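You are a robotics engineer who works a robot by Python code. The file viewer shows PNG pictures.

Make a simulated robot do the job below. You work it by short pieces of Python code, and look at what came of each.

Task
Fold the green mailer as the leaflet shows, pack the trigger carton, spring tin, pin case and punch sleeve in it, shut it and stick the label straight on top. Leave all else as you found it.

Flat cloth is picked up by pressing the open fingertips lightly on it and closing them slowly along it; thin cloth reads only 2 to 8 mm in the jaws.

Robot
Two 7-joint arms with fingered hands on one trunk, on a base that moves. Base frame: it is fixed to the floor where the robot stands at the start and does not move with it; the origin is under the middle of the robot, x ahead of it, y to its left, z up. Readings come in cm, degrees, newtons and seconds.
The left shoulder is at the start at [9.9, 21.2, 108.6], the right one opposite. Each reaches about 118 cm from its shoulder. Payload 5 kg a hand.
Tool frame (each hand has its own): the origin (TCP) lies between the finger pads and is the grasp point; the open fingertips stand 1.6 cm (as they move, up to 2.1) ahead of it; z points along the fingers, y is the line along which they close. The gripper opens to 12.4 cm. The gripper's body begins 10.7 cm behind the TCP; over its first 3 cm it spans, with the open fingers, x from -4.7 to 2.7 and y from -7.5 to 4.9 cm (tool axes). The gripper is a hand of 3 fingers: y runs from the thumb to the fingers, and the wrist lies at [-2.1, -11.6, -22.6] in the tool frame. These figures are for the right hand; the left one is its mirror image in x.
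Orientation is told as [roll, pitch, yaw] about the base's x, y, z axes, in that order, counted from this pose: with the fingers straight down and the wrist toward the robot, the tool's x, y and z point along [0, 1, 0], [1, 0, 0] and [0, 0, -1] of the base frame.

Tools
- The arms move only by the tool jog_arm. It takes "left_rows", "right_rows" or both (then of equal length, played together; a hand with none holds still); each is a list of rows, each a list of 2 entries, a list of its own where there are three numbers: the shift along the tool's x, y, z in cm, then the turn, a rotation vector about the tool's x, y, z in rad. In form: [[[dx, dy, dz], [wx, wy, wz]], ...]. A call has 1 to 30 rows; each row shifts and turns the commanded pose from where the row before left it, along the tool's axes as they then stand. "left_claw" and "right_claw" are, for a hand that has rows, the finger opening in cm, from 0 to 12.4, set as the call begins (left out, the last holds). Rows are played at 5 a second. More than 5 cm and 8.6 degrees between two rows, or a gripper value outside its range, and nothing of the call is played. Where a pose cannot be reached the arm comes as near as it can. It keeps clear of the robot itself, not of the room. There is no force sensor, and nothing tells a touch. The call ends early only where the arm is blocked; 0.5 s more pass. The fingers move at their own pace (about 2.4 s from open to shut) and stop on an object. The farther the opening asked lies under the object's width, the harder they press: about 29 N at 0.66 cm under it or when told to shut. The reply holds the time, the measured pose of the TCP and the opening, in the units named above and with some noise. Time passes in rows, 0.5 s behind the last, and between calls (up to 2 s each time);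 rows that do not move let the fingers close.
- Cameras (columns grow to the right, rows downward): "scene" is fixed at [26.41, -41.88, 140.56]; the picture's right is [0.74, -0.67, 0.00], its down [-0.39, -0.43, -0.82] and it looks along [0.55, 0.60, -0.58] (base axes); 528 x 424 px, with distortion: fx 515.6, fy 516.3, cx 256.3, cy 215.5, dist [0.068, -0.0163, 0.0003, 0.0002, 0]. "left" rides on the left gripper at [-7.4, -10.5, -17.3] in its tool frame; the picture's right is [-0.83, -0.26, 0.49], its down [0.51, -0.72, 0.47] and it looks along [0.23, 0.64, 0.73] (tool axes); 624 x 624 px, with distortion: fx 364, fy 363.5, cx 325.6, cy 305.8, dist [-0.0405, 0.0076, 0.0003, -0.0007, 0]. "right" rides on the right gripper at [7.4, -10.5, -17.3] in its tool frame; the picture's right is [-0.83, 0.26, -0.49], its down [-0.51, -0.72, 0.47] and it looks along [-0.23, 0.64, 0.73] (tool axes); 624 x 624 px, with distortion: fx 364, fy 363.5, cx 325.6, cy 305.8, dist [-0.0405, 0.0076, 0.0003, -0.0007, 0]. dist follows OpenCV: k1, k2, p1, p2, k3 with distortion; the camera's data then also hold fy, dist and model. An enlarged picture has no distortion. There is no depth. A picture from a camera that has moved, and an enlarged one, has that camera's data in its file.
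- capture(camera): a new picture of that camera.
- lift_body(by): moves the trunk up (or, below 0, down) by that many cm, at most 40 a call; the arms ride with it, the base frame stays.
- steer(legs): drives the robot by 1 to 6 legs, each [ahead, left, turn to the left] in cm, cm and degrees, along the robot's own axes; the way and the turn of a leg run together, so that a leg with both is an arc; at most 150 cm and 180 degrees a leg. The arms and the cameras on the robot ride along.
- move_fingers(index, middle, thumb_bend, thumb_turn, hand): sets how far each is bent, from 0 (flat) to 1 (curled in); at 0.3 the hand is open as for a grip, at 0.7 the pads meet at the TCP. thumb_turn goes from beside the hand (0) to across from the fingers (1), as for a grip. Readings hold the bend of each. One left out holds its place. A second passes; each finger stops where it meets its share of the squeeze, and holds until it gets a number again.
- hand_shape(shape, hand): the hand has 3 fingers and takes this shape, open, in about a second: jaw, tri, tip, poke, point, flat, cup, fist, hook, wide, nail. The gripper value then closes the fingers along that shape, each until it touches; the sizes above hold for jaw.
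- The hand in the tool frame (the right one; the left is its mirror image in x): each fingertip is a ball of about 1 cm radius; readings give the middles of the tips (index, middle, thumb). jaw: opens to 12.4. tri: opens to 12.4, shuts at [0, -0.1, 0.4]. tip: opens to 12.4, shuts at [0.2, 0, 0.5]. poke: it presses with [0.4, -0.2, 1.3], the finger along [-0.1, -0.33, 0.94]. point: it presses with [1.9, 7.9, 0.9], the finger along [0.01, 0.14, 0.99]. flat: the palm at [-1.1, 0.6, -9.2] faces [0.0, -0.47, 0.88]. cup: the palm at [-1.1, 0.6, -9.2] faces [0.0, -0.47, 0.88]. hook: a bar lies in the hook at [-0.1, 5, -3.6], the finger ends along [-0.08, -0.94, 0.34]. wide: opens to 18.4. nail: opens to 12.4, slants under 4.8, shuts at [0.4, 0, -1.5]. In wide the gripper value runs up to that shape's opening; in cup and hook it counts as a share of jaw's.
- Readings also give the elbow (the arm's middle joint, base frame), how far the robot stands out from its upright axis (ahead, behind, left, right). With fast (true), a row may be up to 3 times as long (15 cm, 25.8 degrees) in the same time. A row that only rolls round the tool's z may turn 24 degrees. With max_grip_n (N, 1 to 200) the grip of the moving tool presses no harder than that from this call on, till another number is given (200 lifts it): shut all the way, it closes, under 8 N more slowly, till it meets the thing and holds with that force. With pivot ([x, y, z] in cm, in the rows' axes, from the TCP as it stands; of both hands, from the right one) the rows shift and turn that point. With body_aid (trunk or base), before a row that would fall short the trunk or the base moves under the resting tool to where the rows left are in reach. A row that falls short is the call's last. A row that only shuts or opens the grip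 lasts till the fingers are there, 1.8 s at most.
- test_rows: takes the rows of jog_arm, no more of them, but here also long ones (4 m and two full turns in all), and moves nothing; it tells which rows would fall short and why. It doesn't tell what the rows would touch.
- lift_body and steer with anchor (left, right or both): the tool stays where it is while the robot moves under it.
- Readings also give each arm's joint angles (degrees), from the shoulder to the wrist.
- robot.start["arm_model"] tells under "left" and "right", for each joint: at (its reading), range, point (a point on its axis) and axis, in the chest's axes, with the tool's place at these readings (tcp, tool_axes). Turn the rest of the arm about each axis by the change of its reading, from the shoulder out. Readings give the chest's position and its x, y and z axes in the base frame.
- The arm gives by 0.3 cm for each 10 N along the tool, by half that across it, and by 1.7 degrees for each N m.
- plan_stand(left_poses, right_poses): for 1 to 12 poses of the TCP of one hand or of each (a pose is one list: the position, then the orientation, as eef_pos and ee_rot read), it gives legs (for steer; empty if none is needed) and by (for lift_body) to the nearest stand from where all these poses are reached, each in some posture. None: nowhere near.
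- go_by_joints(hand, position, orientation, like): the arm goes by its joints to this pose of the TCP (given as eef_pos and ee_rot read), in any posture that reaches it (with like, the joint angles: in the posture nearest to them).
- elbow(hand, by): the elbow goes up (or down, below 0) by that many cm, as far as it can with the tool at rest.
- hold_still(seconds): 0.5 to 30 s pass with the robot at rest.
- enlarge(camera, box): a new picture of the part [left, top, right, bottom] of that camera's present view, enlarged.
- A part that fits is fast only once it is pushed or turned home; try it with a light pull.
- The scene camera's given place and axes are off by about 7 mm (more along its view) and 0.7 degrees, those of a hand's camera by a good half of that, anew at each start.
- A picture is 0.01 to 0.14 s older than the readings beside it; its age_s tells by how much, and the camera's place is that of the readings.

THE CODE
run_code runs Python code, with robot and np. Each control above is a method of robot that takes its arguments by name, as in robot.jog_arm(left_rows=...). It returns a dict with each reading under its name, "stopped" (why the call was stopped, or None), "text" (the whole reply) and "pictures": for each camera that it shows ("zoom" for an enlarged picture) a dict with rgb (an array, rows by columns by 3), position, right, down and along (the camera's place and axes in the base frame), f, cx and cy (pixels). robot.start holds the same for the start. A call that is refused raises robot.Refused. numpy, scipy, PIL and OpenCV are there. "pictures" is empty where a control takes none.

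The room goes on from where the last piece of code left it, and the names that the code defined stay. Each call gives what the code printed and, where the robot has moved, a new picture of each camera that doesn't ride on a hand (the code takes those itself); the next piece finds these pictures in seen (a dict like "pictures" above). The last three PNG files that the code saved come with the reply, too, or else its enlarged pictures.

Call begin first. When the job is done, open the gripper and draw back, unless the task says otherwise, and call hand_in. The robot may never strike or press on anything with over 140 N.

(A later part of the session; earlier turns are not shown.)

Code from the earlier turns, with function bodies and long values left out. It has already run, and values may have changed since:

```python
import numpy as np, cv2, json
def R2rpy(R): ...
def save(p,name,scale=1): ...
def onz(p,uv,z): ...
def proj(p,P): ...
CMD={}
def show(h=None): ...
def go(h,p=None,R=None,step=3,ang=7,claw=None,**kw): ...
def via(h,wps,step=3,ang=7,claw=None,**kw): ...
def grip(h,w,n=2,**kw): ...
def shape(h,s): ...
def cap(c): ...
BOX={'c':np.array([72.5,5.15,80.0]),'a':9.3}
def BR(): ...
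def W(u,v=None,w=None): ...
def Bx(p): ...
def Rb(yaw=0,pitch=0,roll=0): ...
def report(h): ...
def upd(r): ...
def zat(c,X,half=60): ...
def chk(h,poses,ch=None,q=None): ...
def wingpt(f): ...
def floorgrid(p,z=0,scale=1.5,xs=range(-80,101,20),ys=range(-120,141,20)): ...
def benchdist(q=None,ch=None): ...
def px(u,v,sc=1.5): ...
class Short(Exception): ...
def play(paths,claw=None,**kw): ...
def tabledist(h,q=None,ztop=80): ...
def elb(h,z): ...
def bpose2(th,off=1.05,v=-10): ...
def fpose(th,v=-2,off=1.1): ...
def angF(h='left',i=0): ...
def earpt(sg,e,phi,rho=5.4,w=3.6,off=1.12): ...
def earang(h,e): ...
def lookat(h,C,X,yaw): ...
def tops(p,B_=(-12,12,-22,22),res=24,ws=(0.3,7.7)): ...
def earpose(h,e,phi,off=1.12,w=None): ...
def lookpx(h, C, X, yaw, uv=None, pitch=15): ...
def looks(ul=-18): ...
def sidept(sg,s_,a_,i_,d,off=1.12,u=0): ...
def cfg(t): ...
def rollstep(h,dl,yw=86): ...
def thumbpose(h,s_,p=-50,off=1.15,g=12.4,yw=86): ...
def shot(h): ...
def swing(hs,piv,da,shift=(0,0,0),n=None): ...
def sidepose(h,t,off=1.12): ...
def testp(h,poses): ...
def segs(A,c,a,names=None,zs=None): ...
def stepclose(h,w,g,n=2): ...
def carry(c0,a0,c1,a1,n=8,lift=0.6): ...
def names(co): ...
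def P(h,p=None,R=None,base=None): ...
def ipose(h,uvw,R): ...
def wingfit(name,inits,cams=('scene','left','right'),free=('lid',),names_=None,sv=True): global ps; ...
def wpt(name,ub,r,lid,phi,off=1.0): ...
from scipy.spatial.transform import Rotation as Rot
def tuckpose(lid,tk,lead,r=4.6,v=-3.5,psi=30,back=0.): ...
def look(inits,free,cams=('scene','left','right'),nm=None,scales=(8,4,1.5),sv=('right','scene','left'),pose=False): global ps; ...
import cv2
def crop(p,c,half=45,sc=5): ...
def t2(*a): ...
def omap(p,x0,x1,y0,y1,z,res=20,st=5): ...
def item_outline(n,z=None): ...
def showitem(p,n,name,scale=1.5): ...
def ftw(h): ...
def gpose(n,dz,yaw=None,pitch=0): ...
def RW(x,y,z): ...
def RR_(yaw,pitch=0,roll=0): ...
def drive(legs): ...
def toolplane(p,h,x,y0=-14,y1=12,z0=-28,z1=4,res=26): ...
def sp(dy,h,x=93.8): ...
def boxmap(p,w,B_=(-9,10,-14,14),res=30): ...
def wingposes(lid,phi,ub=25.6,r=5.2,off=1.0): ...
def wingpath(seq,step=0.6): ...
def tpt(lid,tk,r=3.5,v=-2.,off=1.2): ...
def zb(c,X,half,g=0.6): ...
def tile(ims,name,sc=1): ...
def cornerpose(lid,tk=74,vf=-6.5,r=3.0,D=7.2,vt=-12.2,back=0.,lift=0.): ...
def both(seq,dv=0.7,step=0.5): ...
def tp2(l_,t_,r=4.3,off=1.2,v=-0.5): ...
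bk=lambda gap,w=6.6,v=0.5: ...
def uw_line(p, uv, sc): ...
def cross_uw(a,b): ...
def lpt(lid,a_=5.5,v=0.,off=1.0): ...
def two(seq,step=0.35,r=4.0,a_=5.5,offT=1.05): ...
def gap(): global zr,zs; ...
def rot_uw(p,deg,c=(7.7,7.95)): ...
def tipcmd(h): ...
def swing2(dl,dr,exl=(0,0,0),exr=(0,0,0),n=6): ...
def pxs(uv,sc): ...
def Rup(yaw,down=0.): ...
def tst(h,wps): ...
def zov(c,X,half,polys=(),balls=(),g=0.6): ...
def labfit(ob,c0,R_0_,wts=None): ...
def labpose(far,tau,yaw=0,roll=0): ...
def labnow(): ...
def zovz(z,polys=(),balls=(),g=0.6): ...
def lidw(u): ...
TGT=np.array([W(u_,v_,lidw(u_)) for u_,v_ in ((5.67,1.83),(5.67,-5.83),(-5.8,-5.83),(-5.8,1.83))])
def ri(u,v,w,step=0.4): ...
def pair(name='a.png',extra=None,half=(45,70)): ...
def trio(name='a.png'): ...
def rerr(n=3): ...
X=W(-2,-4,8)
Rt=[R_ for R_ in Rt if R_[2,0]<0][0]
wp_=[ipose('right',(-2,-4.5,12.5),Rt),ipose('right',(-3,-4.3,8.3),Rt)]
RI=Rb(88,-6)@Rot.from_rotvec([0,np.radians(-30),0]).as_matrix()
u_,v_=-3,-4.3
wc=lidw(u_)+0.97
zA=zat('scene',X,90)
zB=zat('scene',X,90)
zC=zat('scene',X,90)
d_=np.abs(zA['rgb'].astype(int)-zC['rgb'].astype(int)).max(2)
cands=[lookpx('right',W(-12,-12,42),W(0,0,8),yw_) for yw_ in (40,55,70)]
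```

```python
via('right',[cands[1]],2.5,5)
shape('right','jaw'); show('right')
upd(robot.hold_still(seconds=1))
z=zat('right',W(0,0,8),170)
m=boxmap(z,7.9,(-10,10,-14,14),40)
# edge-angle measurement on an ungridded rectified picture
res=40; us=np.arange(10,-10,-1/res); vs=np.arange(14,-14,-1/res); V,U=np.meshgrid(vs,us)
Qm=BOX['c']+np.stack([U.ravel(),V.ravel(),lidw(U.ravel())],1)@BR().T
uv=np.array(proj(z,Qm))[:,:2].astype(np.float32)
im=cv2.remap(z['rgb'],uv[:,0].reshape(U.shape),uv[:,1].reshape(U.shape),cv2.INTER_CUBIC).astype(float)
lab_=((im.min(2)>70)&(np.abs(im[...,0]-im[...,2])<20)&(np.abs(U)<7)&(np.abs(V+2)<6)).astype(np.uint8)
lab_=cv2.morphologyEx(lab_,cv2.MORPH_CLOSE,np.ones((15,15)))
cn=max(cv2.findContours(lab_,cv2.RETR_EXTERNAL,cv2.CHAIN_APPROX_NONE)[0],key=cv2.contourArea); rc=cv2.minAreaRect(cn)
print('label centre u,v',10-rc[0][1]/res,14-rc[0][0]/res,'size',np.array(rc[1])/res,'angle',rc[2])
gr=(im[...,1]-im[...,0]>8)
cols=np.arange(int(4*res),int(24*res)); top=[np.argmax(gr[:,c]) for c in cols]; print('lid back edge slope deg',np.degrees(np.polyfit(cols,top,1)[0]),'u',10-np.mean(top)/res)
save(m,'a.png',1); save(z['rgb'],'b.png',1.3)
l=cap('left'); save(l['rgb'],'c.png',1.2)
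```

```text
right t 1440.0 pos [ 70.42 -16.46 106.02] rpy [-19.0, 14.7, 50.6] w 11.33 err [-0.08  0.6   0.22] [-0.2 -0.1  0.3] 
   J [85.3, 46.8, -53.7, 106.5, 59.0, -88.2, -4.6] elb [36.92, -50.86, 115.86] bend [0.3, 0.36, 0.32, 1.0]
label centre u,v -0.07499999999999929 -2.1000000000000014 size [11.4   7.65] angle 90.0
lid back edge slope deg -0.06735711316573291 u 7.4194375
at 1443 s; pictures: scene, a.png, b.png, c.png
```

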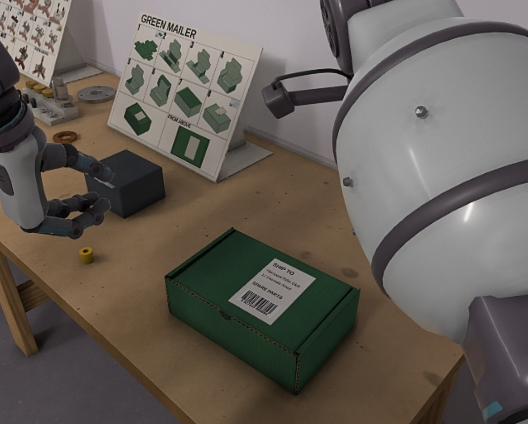

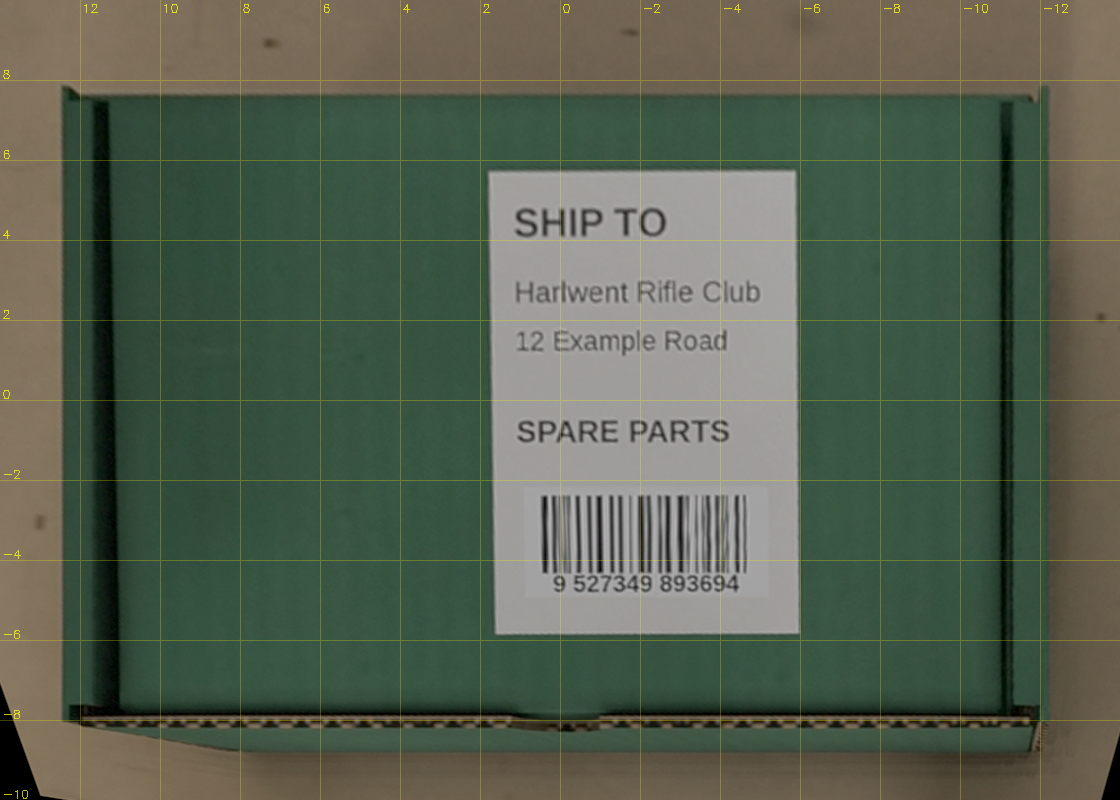

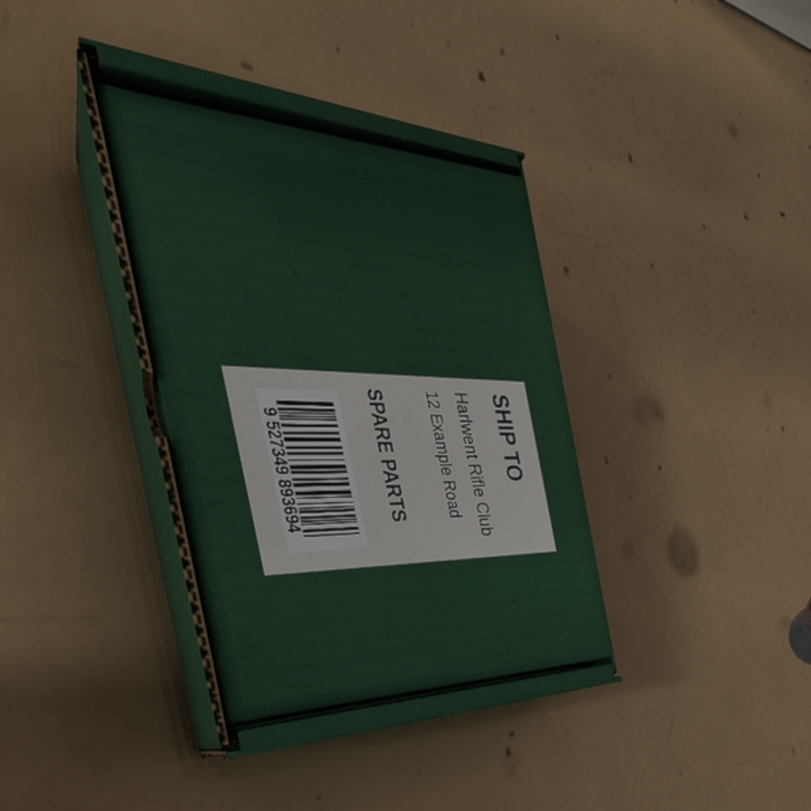

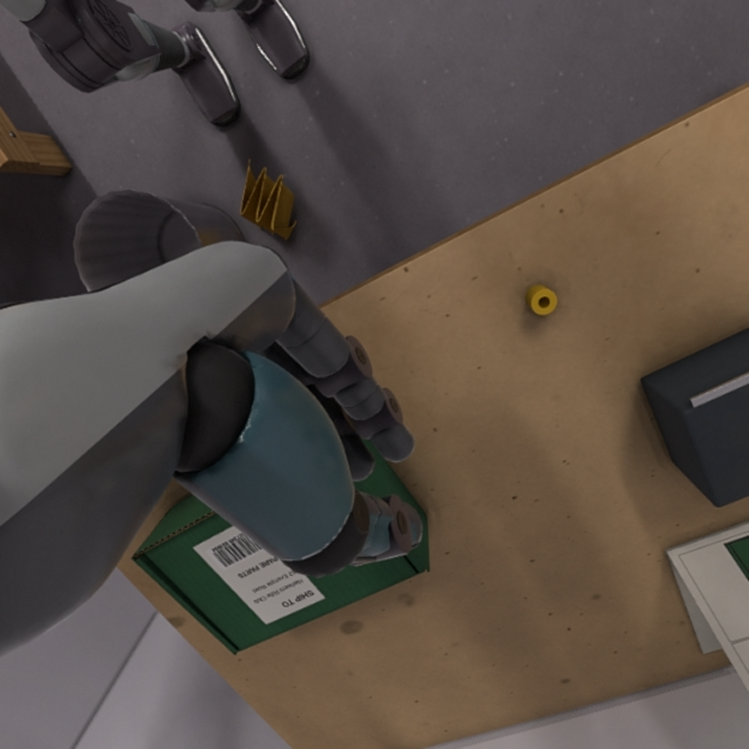

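```python
Xy=onz(l,(268/1.2,203/1.2),3); print(Xy)
cand=[]
def walk(o,nm,d=0):
    if isinstance(o,dict) and 'rgb' in o and 'position' in o: cand.append((nm,o)); return
    if d>2: return
    if isinstance(o,dict):
        for k,v in o.items(): walk(v,nm+'/'+str(k),d+1)
    elif isinstance(o,(list,tuple)) and len(o)<60:
        for k,v in enumerate(o): walk(v,nm+'/'+str(k),d+1)
for k in ('L0','R_0','S0','L1','R1','S1','VIEWS','ALL','F1','F2','B1','B2','v1','v2','v3','v4','v5'):
    walk(globals().get(k),k)
walk(robot.start.get('pictures'),'start')
outs=[]
for nm_,p_ in cand:
    try:
        uv=np.array(proj(p_,np.ravel(Xy)))[0,:2]; dd=np.dot(np.ravel(Xy)-p_['position'],p_['along'])
    except Exception as e: continue
    Hh,Ww=p_['rgb'].shape[:2]
    if dd>0 and 10<uv[0]<Ww-10 and 10<uv[1]<Hh-10:
        im=np.clip(255*(p_['rgb']/255.)**0.6,0,255).astype(np.uint8).copy(); cv2.circle(im,tuple(uv.astype(int)),35,(255,0,0),1); cv2.putText(im,nm_,(5,20),0,0.6,(255,255,0),1)
        outs.append(cv2.resize(im,(400,400))); print(nm_,uv)
if outs:
    outs=outs[:12]; outs+=[np.zeros_like(outs[0])]*((-len(outs))%4)
    save(np.vstack([np.hstack(outs[i:i+4]) for i in range(0,len(outs),4)]),'a.png',1)
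save(zb('left',np.ravel(Xy),70),'b.png',1)
```

```text
[27.57 -9.65  3.  ]
VIEWS/4/1 [122.88 453.44]
VIEWS/5/1 [244.5  452.53]
VIEWS/6/1 [227.74 476.98]
VIEWS/9/1 [505.08 408.  ]
VIEWS/10/1 [555.34 493.04]
ALL/4/1 [122.88 453.44]
ALL/5/1 [244.5  452.53]
ALL/6/1 [227.74 476.98]
ALL/9/1 [505.08 408.  ]
ALL/10/1 [555.34 493.04]
at 1445 s; pictures: a.png, b.png
```

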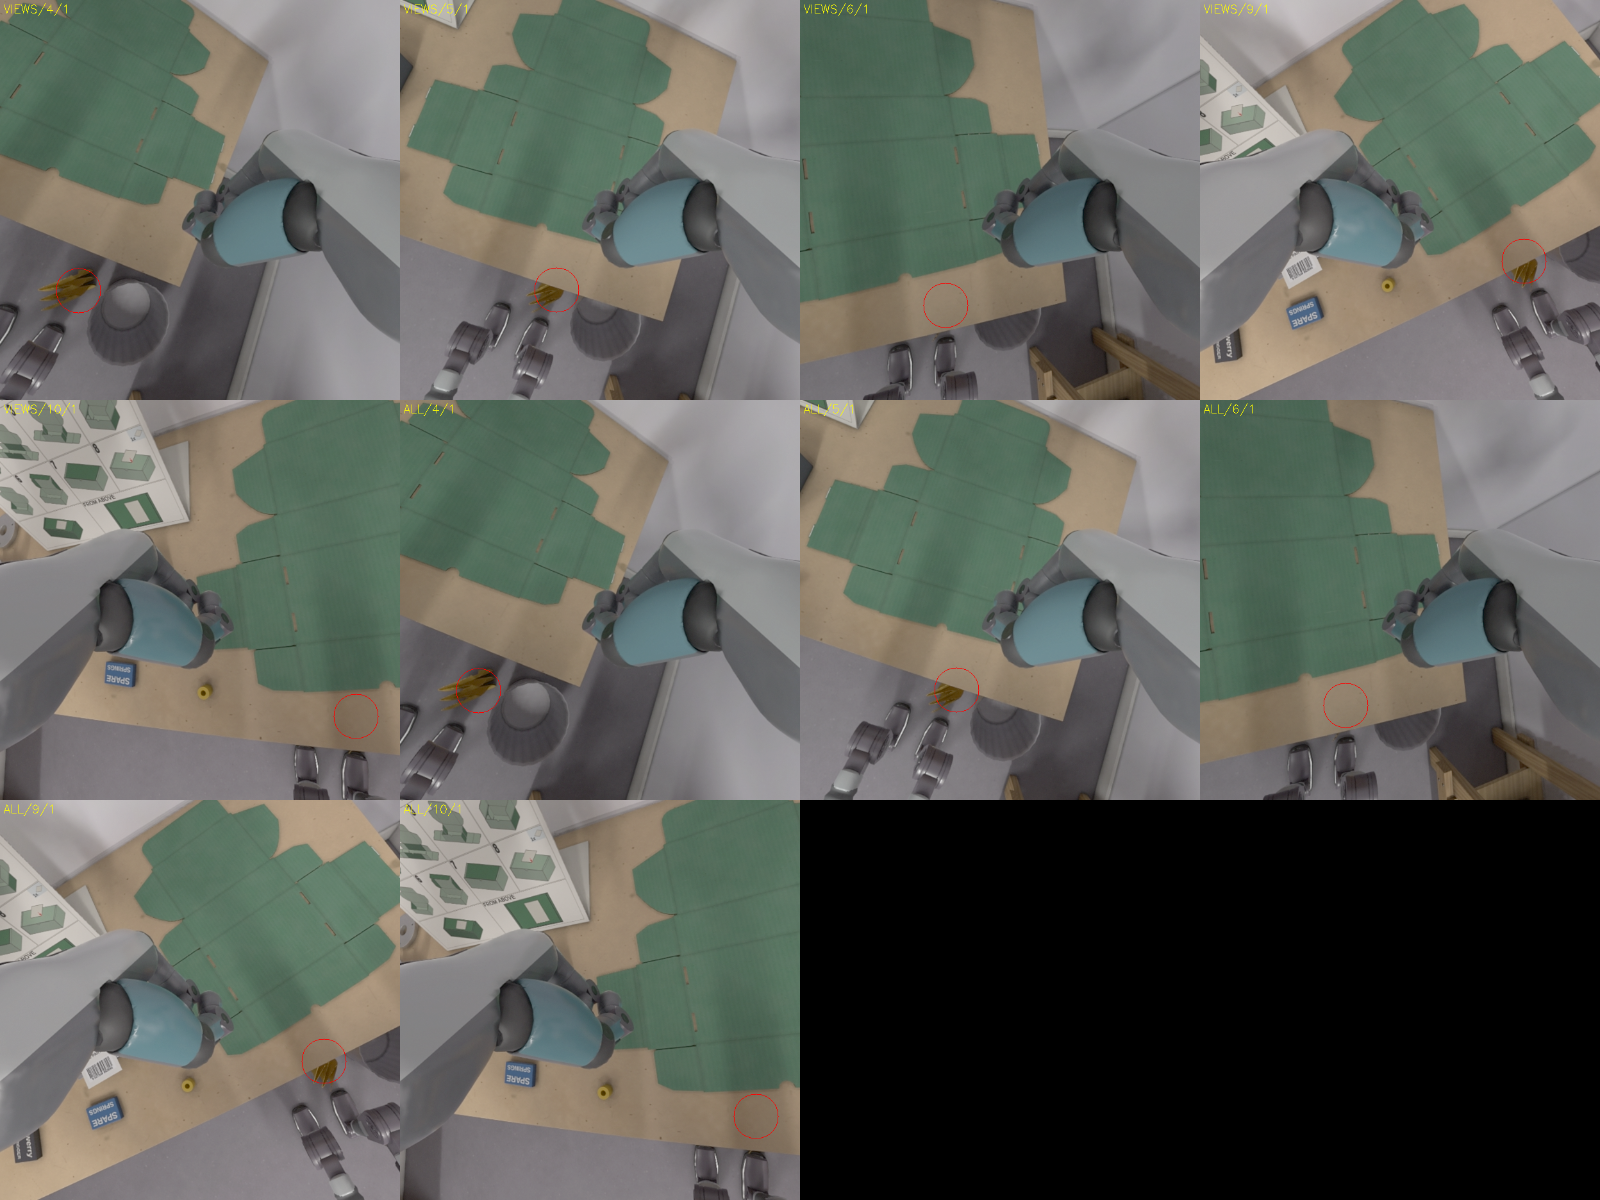

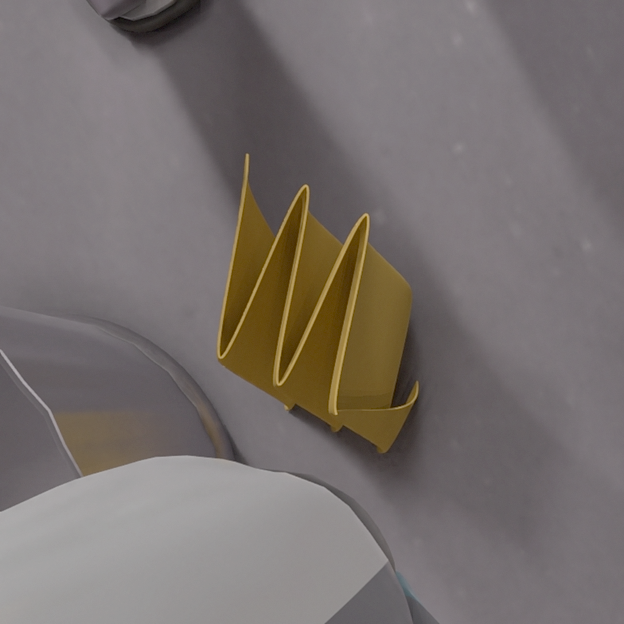

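```python
wl_=(np.array([46,20,107.]),CMD['left'][1]); print(tst('left',[wl_])[:80])
go('left',wl_[0],wl_[1],2.5,5)
grip('left',10,6,max_grip_n=200)
wr_=(np.array([60,-26,104.]),Rb(45,-12)); print(tst('right',[wr_])[:80])
try: go('right',wr_[0],wr_[1],2.5,5)
except Short as e: print(e)
s1=cap('scene')
upd(robot.hold_still(seconds=10))
show('left'); show('right'); print('bench',benchdist())
s2=cap('scene'); s0=robot.start['pictures']['scene']
save(np.hstack([s0['rgb'],s2['rgb']]),'a.png',1.6)
tile([zb('scene',W(0,0,5),110),zb('right',W(0,0,5),150)],'b.png',1.3)
look({},('lid',),cams=('scene','right'),pose=True,scales=(4,2,1.0),nm=['base','F','B','sL','sR'],sv=())
```

```text
every row is in reach
left fingertips at the last pose, as now bent (base frame)
every row is in reach
right fingertips at the last pose, as now bent (base frame
left t 1464.5 pos [ 45.81  19.77 106.9 ] rpy [0.5, 57.6, -169.6] w 9.98 err [-0.19 -0.23 -0.1 ] [0.  0.1 0.2] 
   J [122.4, 51.2, -102.7, 143.0, 70.0, -84.1, -82.4] elb [26.43, 58.82, 134.7] bend [0.38, 0.38, 0.38, 0.99]
right t 1464.5 pos [ 59.97 -25.62 104.38] rpy [0.2, -11.8, 54.5] w 11.57 err [-0.03  0.38  0.38] [-0.   0.3  0.3] 
   J [57.6, 76.1, -36.0, 117.5, 94.0, -48.7, -18.1] elb [16.71, -65.86, 120.37] bend [0.31, 0.3, 0.34, 0.98]
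bench 34.42718730322694
fit c [66.55 -0.28 80.  ] a 9.24 table [66.35 -5.15] {'lid': 92.0} med 0.45 inl 0.74
at 1467 s; pictures: scene, a.png, b.png
```

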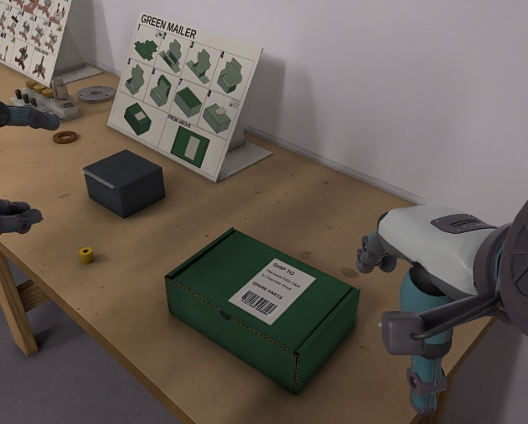

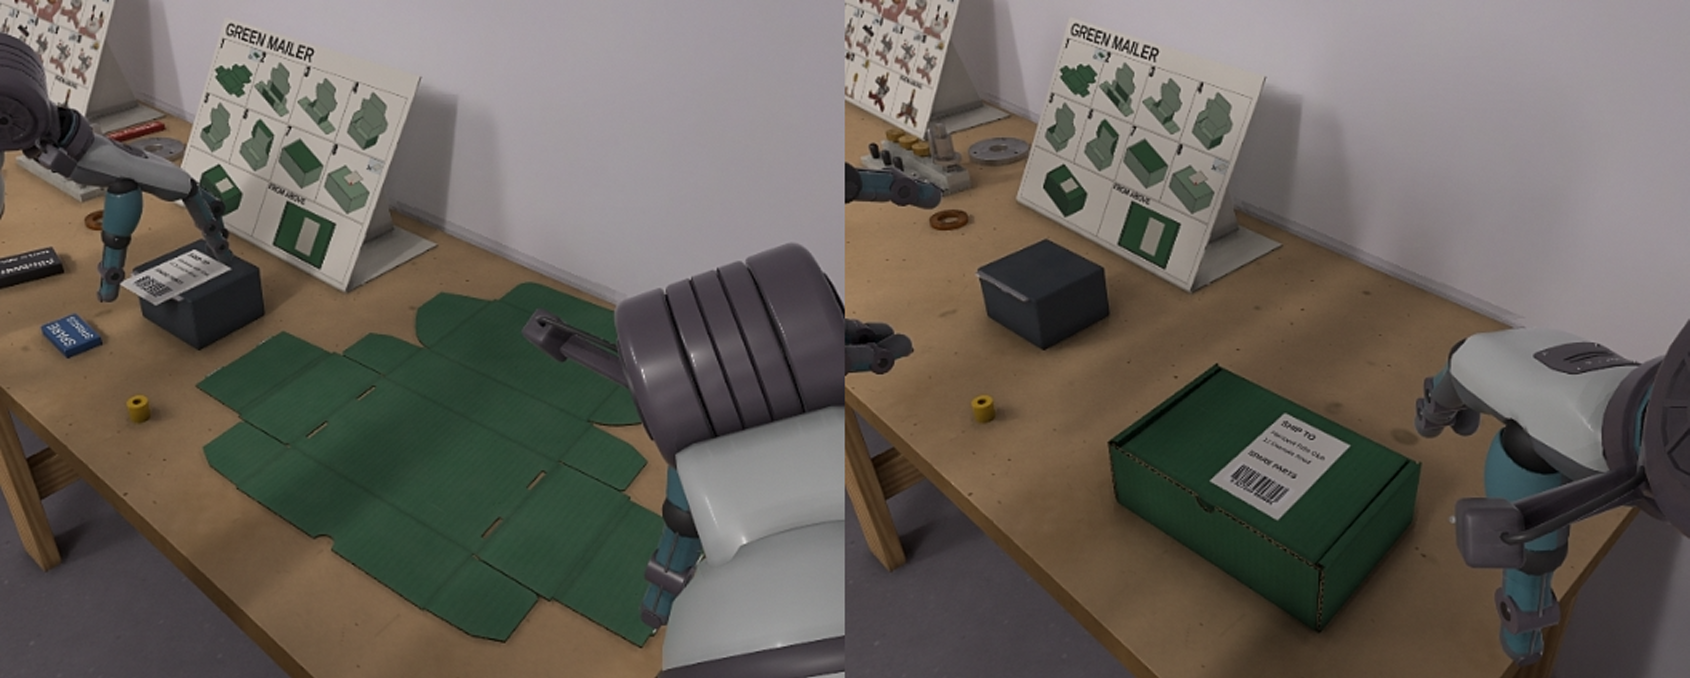

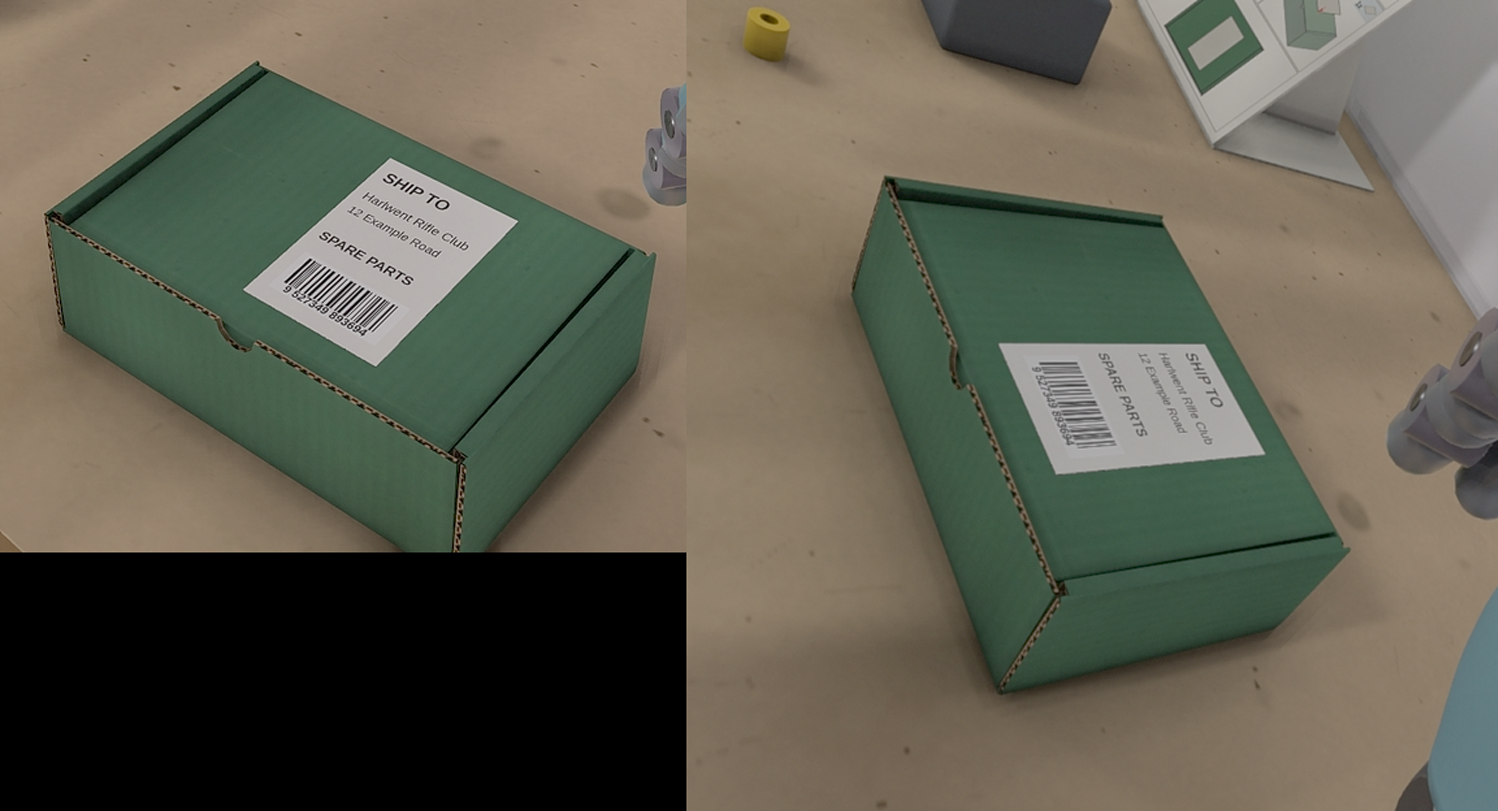

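Request:
hand_in()

```text
Handed in.
```

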